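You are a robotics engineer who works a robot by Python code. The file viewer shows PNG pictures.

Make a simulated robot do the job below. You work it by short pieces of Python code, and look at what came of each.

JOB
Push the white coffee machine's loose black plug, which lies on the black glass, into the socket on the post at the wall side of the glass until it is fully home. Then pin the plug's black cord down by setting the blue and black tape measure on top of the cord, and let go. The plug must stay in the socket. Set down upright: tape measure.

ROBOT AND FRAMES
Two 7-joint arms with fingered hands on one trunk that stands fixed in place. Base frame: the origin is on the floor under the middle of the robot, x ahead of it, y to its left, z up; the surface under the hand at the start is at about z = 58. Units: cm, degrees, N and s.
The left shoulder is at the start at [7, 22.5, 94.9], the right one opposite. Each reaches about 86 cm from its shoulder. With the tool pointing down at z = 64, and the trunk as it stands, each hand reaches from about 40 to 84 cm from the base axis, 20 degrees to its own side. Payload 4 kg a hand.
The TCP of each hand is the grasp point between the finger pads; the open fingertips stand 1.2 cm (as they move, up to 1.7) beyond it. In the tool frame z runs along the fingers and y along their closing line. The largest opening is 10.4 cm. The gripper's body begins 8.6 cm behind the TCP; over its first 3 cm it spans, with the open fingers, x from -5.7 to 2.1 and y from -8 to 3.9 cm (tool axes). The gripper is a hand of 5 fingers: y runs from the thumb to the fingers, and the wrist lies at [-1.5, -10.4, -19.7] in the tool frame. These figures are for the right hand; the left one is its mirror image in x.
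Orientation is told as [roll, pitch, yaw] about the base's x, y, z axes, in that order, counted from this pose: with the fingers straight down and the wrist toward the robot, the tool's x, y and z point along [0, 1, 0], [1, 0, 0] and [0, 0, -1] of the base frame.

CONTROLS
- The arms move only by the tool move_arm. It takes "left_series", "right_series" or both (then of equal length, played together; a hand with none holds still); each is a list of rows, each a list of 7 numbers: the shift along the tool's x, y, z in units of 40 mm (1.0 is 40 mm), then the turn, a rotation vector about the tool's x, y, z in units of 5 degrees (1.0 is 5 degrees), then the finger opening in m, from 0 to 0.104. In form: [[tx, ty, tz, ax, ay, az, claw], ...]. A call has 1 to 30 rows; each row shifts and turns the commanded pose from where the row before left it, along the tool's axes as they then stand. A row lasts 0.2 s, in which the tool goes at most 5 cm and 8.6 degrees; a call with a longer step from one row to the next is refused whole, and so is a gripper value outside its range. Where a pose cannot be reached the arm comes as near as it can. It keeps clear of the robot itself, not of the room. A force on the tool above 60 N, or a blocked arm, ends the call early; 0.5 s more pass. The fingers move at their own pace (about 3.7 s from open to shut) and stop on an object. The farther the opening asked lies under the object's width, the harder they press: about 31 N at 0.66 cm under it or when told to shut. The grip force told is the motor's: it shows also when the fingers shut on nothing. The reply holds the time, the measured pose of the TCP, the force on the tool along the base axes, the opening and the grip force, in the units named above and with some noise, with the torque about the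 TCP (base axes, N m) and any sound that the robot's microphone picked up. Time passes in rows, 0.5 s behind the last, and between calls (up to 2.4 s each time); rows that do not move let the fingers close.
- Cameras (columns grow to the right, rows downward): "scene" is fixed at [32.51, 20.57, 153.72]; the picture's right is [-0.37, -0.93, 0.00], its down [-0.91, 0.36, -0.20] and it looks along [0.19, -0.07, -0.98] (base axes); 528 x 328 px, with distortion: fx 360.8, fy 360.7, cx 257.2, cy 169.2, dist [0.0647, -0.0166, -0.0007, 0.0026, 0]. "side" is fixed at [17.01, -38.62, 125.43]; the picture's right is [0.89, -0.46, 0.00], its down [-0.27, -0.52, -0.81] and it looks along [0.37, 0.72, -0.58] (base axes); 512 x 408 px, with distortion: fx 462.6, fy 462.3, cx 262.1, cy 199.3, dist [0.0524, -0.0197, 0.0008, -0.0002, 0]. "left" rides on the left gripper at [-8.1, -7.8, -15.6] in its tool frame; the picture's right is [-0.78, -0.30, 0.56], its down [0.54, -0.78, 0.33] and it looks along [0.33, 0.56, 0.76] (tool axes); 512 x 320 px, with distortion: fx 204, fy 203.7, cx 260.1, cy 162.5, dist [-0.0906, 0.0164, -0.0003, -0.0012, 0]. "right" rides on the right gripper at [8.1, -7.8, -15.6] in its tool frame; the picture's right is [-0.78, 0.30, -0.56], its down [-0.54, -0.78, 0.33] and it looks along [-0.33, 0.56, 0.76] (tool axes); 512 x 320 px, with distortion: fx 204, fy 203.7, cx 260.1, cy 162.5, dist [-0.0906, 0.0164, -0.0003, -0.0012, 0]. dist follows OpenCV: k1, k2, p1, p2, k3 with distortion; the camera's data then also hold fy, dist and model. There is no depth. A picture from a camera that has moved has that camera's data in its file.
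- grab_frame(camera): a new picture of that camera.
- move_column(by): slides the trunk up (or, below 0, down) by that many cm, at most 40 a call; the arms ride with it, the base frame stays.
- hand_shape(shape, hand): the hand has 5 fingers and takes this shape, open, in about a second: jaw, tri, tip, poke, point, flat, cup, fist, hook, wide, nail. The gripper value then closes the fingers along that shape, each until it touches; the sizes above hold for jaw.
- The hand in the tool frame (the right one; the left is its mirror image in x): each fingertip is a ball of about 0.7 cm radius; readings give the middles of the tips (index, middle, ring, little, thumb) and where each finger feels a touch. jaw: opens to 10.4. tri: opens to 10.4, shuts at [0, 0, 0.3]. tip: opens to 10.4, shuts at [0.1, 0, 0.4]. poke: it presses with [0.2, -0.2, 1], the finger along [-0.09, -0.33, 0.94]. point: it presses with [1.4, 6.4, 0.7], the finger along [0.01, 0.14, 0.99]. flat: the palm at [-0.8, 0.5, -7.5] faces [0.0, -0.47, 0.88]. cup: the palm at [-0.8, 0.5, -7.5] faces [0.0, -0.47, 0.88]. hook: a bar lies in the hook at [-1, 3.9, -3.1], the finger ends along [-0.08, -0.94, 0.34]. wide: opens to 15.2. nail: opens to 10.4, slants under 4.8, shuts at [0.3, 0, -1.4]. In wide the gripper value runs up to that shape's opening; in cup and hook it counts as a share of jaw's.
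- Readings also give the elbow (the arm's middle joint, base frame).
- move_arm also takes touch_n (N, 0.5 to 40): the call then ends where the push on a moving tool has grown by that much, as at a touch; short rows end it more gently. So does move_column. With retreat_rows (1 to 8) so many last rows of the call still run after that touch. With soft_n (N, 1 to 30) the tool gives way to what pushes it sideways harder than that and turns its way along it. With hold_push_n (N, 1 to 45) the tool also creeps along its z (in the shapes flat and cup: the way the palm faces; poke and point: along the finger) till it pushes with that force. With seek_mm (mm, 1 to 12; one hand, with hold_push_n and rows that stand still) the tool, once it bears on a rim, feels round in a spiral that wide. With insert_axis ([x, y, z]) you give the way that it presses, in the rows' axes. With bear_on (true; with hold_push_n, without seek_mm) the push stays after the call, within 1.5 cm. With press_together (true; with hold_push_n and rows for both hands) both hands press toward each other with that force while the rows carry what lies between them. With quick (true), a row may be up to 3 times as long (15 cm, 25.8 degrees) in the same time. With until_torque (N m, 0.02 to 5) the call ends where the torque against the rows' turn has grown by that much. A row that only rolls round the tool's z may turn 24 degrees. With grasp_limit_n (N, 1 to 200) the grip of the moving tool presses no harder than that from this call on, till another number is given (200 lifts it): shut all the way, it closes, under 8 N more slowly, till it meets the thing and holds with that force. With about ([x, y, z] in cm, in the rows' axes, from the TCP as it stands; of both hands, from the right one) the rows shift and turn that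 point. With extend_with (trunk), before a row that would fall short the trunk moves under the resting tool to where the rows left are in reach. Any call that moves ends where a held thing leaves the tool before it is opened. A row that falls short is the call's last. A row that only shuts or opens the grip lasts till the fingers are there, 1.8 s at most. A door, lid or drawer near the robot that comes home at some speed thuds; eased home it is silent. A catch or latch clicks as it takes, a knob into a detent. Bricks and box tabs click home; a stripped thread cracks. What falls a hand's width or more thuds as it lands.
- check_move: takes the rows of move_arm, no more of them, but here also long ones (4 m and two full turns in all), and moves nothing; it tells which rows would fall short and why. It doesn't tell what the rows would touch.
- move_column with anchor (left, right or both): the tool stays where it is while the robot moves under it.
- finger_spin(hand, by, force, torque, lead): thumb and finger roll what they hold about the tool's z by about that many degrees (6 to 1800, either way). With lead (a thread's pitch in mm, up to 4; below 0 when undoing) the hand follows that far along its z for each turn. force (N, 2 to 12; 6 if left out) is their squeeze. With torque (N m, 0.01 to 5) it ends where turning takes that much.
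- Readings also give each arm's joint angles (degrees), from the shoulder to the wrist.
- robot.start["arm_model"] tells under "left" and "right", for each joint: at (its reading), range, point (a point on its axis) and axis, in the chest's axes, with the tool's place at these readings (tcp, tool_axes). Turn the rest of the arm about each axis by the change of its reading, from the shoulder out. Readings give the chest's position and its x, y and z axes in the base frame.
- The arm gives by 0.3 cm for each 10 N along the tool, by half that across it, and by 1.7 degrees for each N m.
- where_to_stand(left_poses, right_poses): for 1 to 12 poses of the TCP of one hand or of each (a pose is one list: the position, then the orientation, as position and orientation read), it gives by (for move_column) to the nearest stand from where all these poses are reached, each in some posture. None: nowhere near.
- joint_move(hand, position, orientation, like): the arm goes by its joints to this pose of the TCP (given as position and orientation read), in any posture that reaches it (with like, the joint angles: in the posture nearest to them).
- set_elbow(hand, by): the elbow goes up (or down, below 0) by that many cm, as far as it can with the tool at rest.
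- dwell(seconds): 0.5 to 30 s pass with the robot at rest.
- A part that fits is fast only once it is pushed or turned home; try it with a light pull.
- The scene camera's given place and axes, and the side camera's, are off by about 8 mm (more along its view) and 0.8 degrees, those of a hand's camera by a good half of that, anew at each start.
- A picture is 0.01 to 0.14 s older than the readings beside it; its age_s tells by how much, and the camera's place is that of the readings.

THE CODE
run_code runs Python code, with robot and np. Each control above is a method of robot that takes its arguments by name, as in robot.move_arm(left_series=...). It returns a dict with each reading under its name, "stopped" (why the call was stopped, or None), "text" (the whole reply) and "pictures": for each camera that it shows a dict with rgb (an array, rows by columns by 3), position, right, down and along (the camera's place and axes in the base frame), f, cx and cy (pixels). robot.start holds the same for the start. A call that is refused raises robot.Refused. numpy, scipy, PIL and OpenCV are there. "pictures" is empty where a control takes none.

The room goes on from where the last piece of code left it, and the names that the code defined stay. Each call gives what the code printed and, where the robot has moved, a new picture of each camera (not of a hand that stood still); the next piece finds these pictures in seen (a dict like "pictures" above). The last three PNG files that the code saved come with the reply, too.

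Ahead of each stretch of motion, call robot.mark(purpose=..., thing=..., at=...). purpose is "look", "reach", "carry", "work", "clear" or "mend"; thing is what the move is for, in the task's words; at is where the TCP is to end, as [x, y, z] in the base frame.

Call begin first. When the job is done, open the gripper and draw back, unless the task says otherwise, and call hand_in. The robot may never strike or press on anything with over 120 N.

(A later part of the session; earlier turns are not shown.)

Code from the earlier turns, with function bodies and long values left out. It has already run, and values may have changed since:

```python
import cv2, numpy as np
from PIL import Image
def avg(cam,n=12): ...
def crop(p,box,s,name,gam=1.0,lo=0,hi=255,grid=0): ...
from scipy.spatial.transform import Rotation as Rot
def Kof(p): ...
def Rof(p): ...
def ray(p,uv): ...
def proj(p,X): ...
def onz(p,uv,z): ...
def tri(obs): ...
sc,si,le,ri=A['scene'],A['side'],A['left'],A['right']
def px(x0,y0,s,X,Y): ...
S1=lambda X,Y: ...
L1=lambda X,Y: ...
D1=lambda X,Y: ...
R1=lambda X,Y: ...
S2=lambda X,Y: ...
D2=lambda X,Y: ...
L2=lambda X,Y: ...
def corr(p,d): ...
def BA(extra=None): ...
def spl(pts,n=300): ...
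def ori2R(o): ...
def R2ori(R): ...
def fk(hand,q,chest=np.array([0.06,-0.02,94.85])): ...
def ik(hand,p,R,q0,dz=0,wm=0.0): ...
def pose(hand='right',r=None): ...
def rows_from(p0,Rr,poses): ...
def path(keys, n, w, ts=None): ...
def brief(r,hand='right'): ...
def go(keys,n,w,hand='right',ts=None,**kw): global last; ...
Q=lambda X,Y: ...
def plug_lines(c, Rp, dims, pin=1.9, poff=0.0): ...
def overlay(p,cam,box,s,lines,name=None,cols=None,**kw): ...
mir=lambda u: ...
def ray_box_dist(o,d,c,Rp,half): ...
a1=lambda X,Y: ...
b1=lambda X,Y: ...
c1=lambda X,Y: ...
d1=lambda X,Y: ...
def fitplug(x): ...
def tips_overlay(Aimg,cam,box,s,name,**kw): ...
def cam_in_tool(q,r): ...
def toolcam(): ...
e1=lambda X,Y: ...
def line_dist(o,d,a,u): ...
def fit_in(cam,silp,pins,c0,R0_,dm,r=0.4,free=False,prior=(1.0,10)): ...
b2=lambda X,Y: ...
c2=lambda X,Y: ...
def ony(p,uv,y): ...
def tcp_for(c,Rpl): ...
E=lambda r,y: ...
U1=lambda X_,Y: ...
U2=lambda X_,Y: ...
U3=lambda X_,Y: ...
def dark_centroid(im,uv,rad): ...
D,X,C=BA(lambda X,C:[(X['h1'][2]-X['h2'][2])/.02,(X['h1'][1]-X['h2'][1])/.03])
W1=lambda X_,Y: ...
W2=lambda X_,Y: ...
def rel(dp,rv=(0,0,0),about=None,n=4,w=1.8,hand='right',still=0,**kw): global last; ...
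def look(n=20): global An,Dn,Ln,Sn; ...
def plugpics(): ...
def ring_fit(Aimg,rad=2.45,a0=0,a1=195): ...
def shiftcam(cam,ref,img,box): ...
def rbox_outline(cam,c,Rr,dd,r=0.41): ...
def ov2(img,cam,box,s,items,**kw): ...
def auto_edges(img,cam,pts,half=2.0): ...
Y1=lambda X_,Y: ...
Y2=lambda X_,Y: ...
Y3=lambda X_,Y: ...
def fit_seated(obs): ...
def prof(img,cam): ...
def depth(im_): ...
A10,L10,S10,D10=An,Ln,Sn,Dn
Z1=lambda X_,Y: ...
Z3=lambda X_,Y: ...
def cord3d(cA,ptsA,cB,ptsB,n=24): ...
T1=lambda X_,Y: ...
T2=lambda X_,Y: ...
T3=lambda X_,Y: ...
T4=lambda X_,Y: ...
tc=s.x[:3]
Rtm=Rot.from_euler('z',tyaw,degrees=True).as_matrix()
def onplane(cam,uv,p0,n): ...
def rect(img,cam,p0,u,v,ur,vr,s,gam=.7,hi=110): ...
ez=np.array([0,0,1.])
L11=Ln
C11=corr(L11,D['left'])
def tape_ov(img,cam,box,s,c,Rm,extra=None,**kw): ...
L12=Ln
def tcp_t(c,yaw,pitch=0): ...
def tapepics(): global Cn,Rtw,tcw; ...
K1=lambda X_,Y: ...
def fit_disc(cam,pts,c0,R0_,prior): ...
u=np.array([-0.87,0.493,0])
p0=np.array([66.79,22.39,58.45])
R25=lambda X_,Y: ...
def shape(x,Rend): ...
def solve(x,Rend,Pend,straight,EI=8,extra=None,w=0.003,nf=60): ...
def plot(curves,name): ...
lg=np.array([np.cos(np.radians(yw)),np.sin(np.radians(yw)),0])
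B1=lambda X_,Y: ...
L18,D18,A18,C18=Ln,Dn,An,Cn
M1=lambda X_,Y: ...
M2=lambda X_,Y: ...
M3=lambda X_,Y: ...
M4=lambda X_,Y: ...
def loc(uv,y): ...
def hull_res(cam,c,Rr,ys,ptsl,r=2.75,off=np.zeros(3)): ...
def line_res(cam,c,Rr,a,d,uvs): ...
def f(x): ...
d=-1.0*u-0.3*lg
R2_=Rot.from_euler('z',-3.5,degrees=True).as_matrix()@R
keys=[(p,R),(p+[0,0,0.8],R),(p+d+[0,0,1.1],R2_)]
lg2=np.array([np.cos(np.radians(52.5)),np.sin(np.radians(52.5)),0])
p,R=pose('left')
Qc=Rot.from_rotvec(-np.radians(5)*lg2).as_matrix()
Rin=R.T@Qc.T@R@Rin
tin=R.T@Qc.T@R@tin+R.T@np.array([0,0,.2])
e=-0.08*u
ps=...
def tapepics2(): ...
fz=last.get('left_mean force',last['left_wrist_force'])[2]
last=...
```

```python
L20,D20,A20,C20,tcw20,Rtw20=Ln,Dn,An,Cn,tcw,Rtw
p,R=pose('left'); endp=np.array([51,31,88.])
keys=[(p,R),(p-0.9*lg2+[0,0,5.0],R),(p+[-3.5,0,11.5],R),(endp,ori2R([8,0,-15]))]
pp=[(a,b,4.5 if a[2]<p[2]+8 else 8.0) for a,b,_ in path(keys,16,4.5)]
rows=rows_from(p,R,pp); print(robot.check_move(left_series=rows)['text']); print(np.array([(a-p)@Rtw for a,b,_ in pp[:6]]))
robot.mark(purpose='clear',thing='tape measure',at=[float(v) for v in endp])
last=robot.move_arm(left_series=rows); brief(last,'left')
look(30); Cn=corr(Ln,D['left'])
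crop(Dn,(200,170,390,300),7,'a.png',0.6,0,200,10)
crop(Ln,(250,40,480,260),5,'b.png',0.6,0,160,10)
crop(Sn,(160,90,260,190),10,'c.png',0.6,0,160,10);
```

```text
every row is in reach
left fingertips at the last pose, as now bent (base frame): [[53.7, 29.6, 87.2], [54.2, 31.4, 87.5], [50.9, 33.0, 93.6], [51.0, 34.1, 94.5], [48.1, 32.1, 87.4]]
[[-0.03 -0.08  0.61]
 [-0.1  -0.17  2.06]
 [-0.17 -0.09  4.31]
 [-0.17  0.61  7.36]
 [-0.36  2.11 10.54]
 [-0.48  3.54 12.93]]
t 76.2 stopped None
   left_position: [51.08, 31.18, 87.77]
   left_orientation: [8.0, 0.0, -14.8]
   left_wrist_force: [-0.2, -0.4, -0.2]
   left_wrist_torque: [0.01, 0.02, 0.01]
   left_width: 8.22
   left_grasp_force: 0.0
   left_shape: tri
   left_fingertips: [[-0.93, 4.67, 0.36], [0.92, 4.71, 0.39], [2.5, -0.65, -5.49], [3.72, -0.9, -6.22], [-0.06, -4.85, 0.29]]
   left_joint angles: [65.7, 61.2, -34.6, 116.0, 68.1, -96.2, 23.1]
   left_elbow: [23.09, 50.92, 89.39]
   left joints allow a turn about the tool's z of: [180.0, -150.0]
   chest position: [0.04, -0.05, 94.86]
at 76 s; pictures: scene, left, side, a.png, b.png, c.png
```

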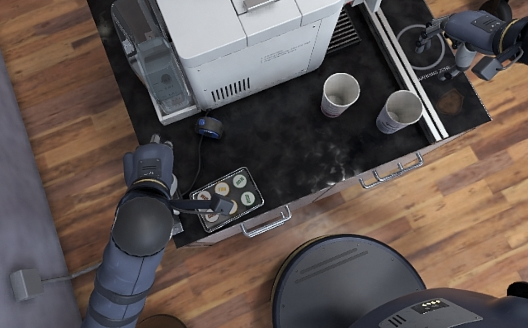

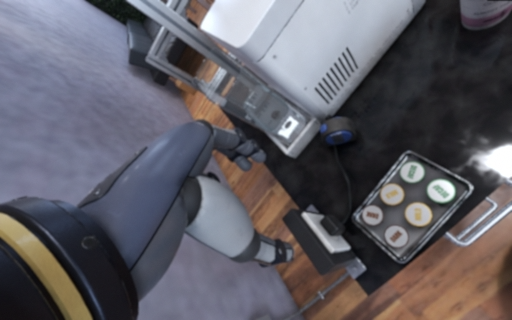

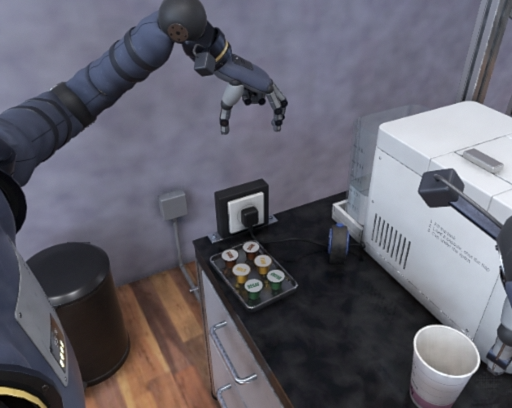

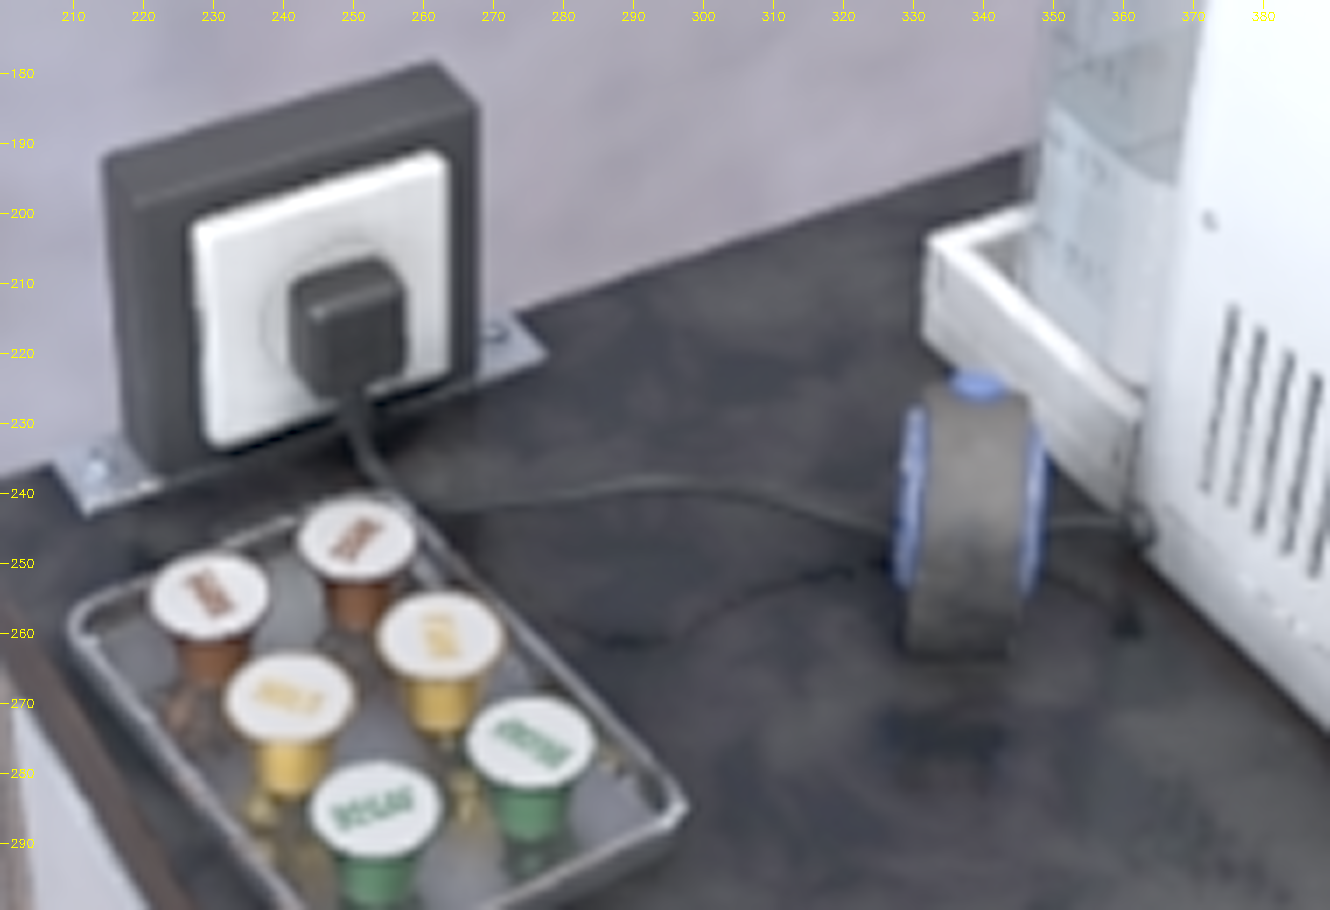

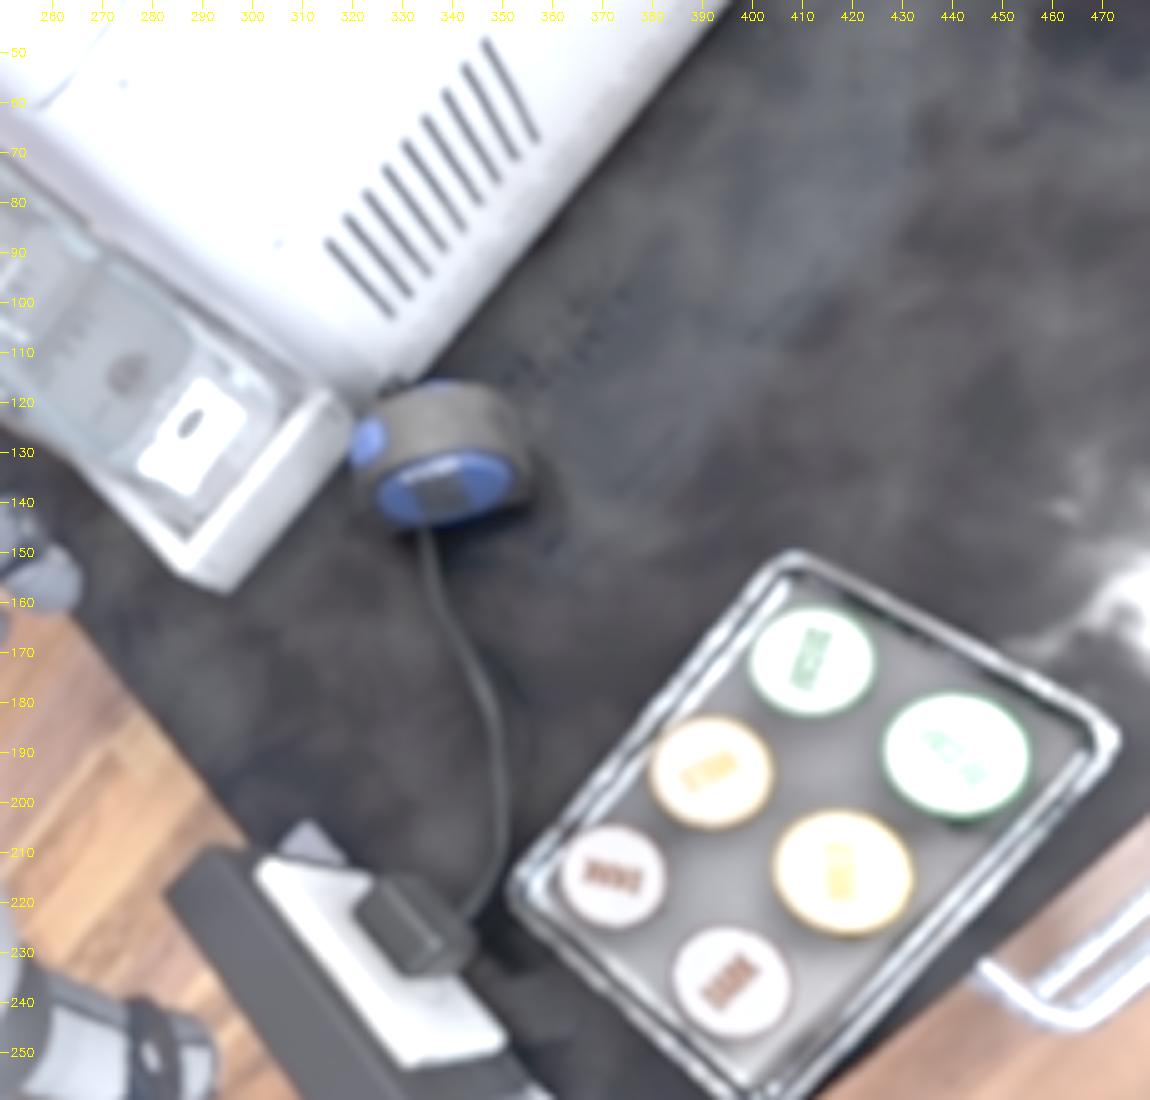

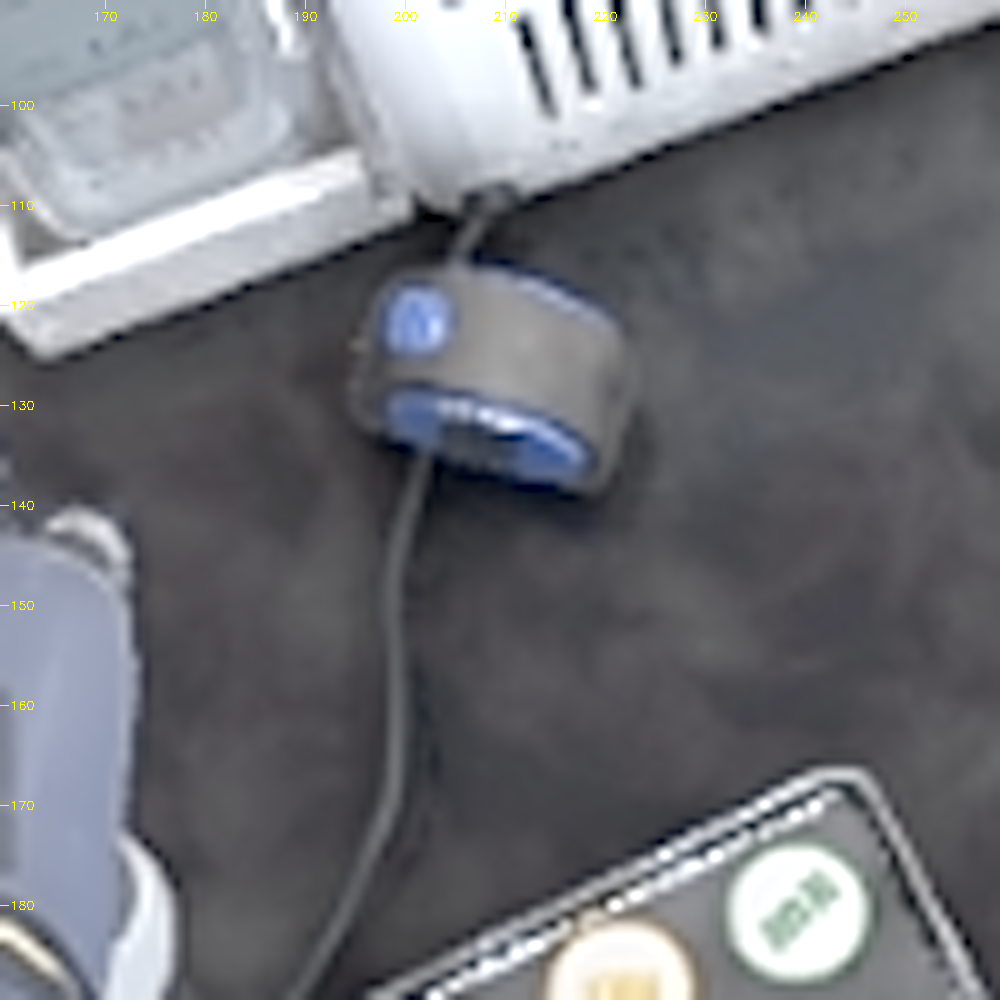

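```python
for nm,ref,im_,box,cam in [('plug',D10,Dn,(234,200,262,228),C['si']),('tape since release',D20,Dn,(326,238,349,258),C['si']),('machine',sc,Sn,(205,60,300,88),C['sc']),('cup1',sc,Sn,(318,68,364,120),C['sc']),('cup2',sc,Sn,(372,88,412,137),C['sc'])]:
    print(nm,end=' '); shiftcam(cam,ref,im_,box)
print('pod moved',onz(C['sc'],Z1(372,720),61.38)-X['p4'])
c_=tcw20; n_=np.array([-lg2[1],lg2[0],0])
Image.fromarray(np.hstack([rect(Ln,Cn,c_+1.8*n_,lg2,ez,(-6,6),(-6,5),50,hi=130),rect(L11,C11,tc+1.8*Rtm[:,1],Rtm[:,0],ez,(-6,6),(-6,5),50,hi=130)])).save('a.png')
Image.fromarray(np.hstack([tape_ov(Ln,Cn,(312,108,364,156),13,tcw20,Rtw20,gam=.6,hi=160),tape_ov(Sn,C['sc'],(184,102,236,150),13,tcw20,Rtw20,gam=.6,hi=160)])).save('b.png')
bt=tri([(C['sc'],px(160,90,10,417,320)),(Cn,px(250,40,5,368,440)),(C['si'],px(200,170,7,978,385))]); print(bt,Rtw20.T@(bt[0]-tcw20))
```

```text
plug shift [-0.01 -0.  ] 0.9999566621009937
tape since release shift [ 0.   -2.19] 0.9258397784095157
machine shift [0.03 0.06] 0.9985699624267563
cup1 shift [-0.06  0.01] 0.9970357066420458
cup2 shift [0.08 0.12] 0.9911731582717994
pod moved [-0.71 -0.2   0.  ]
(array([66.53, 21.93, 65.36]), [[0.1, 0.1], [-0.2, 0.1], [0.1, 0.0]]) [1.99 0.3  2.94]
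at 76 s; pictures: a.png, b.png
```

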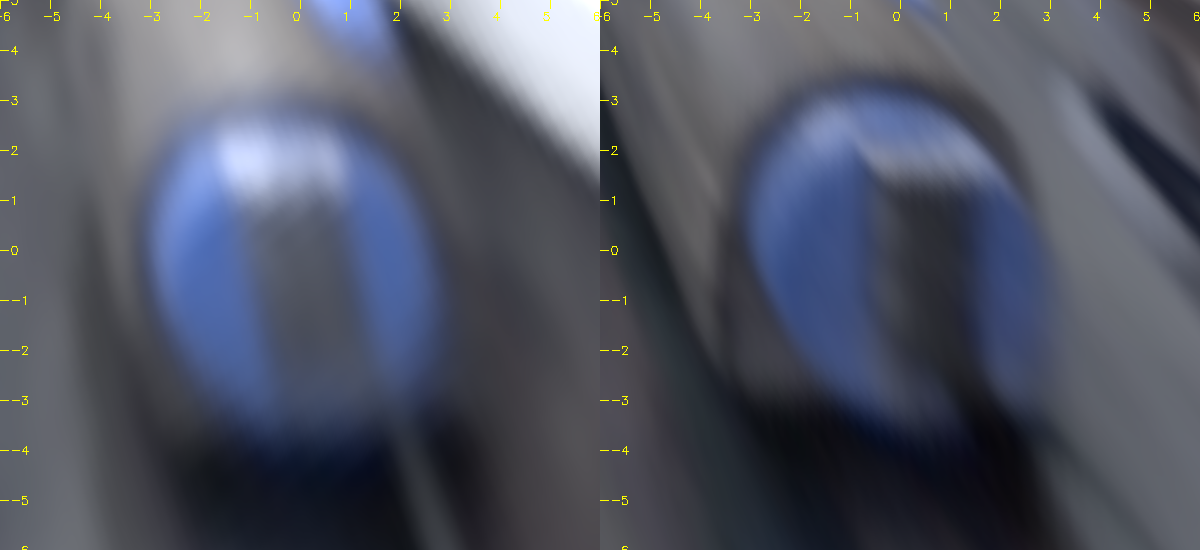

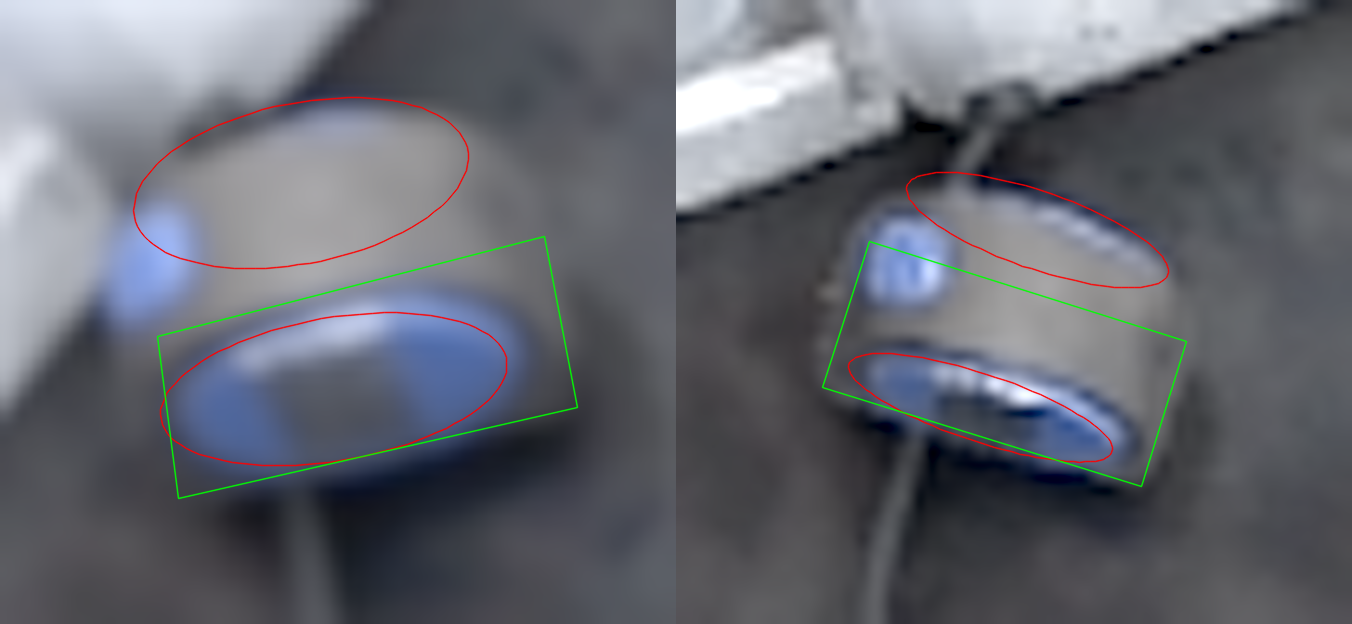

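```python
def blue_cent(img,cam,c,Rm,loc_c,rad):
    # blue-weighted centroid near a model part
    im=img['rgb']; b=np.clip((im[...,2]-im[...,0])/(im.sum(2)+15)-0.06,0,0.12)
    m=np.zeros(b.shape,np.uint8); cv2.fillConvexPoly(m,cv2.convexHull(proj(cam,c+loc_c@Rm.T).round().astype(np.int32)),1); m=cv2.dilate(m,np.ones((rad,rad),np.uint8))
    yy,xx=np.mgrid[:b.shape[0],:b.shape[1]]; w=b*m; return np.array([(w*xx).sum(),(w*yy).sum()])/w.sum()
Rl=Rot.from_euler('z',52.3,degrees=True).as_matrix()
rows_=[]
for img,c,Rm in((S10,tc,Rtm),(Sn,tcw20,Rl)):
    rows_.append(np.hstack([rect(img,C['sc'],c+[0,0,2.8],Rm[:,0],Rm[:,1],(-5,5),(-4,4),60,hi=110),rect(img,C['sc'],c+1.9*Rm[:,1],Rm[:,0],ez,(-5,5),(-4.5,3.5),60,hi=80)]))
Image.fromarray(np.vstack(rows_)).save('a.png')
Image.fromarray(np.vstack([crop(L11,(265,163,360,233),10,None,.7,0,110,10),crop(L20,(235,160,330,232),10,None,.7,0,80,10)])).save('b.png')
crop(Ln,(312,108,364,156),22,'c.png',.7,0,130,5);
```

```text
at 76 s; pictures: a.png, b.png, c.png
```

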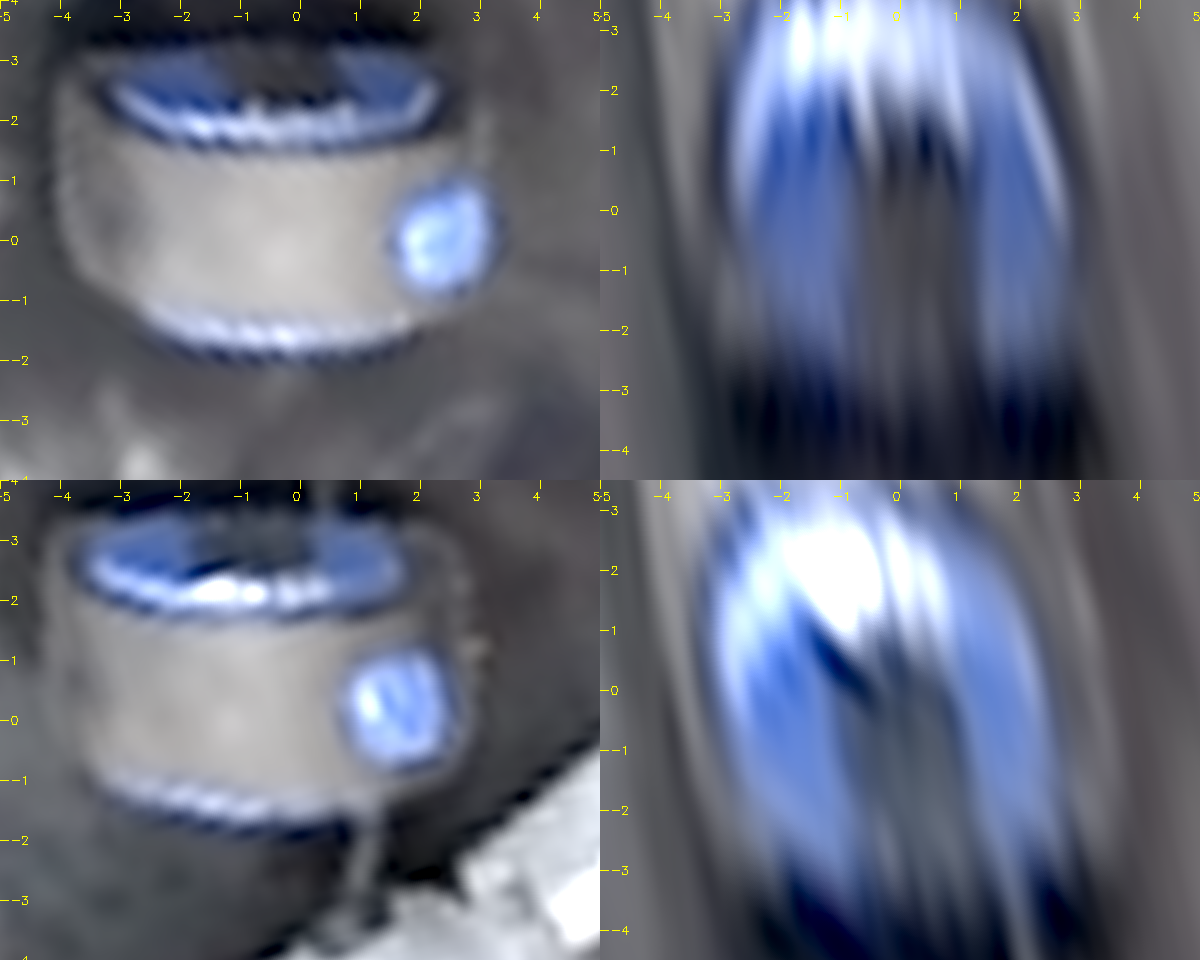

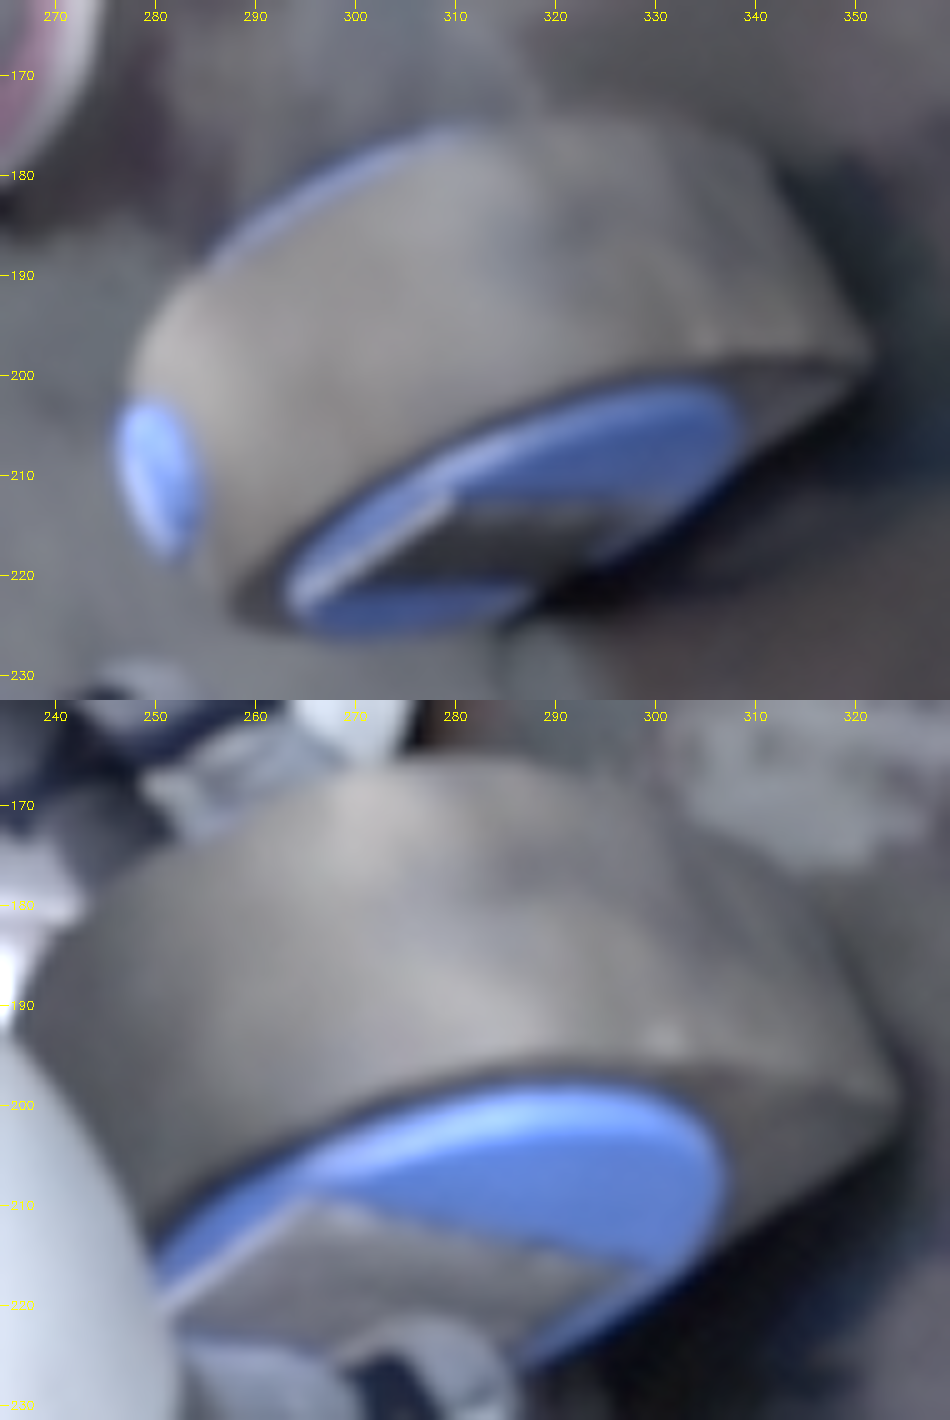

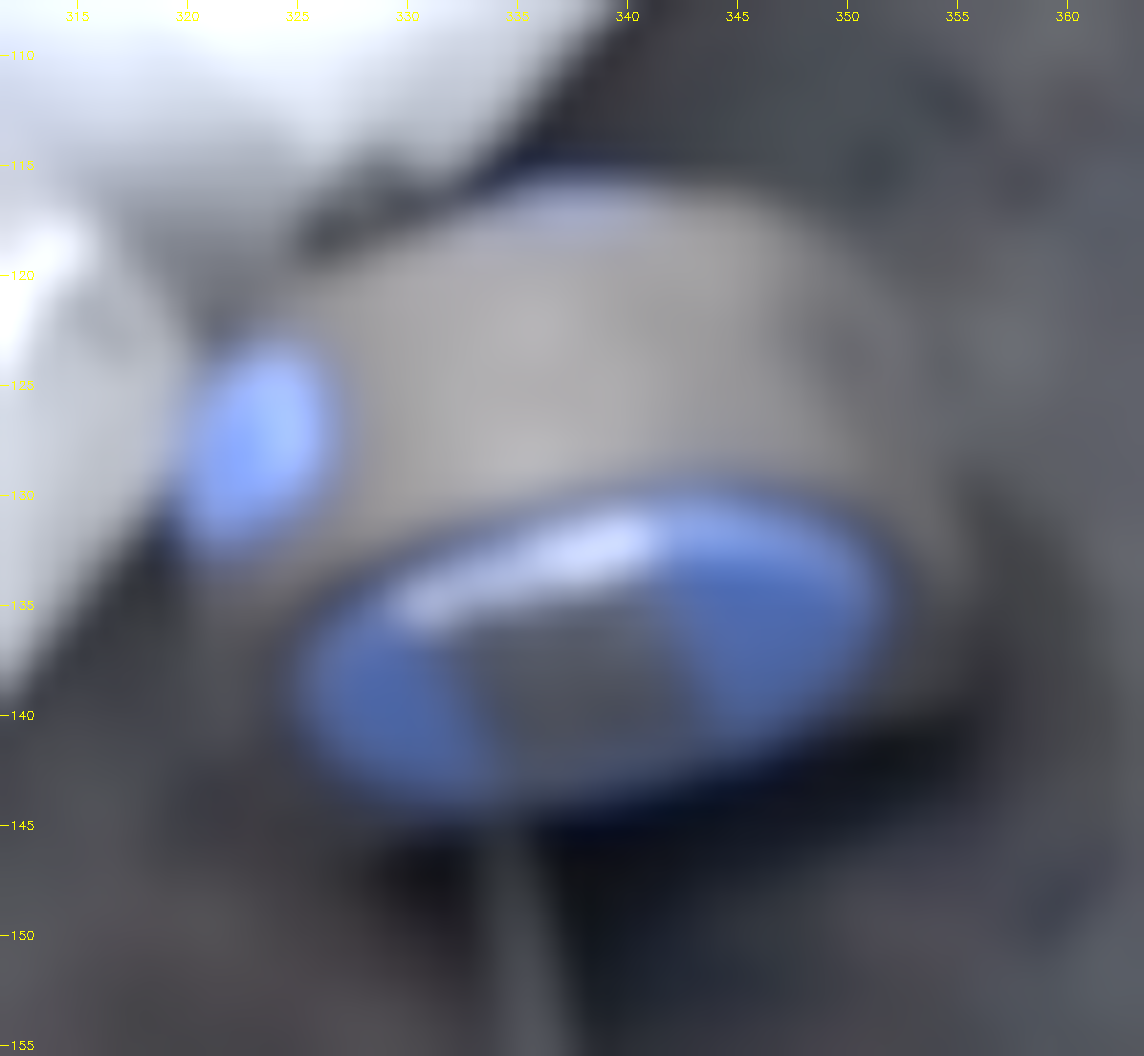

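Request:
hand_in()

```text
Handed in.
```

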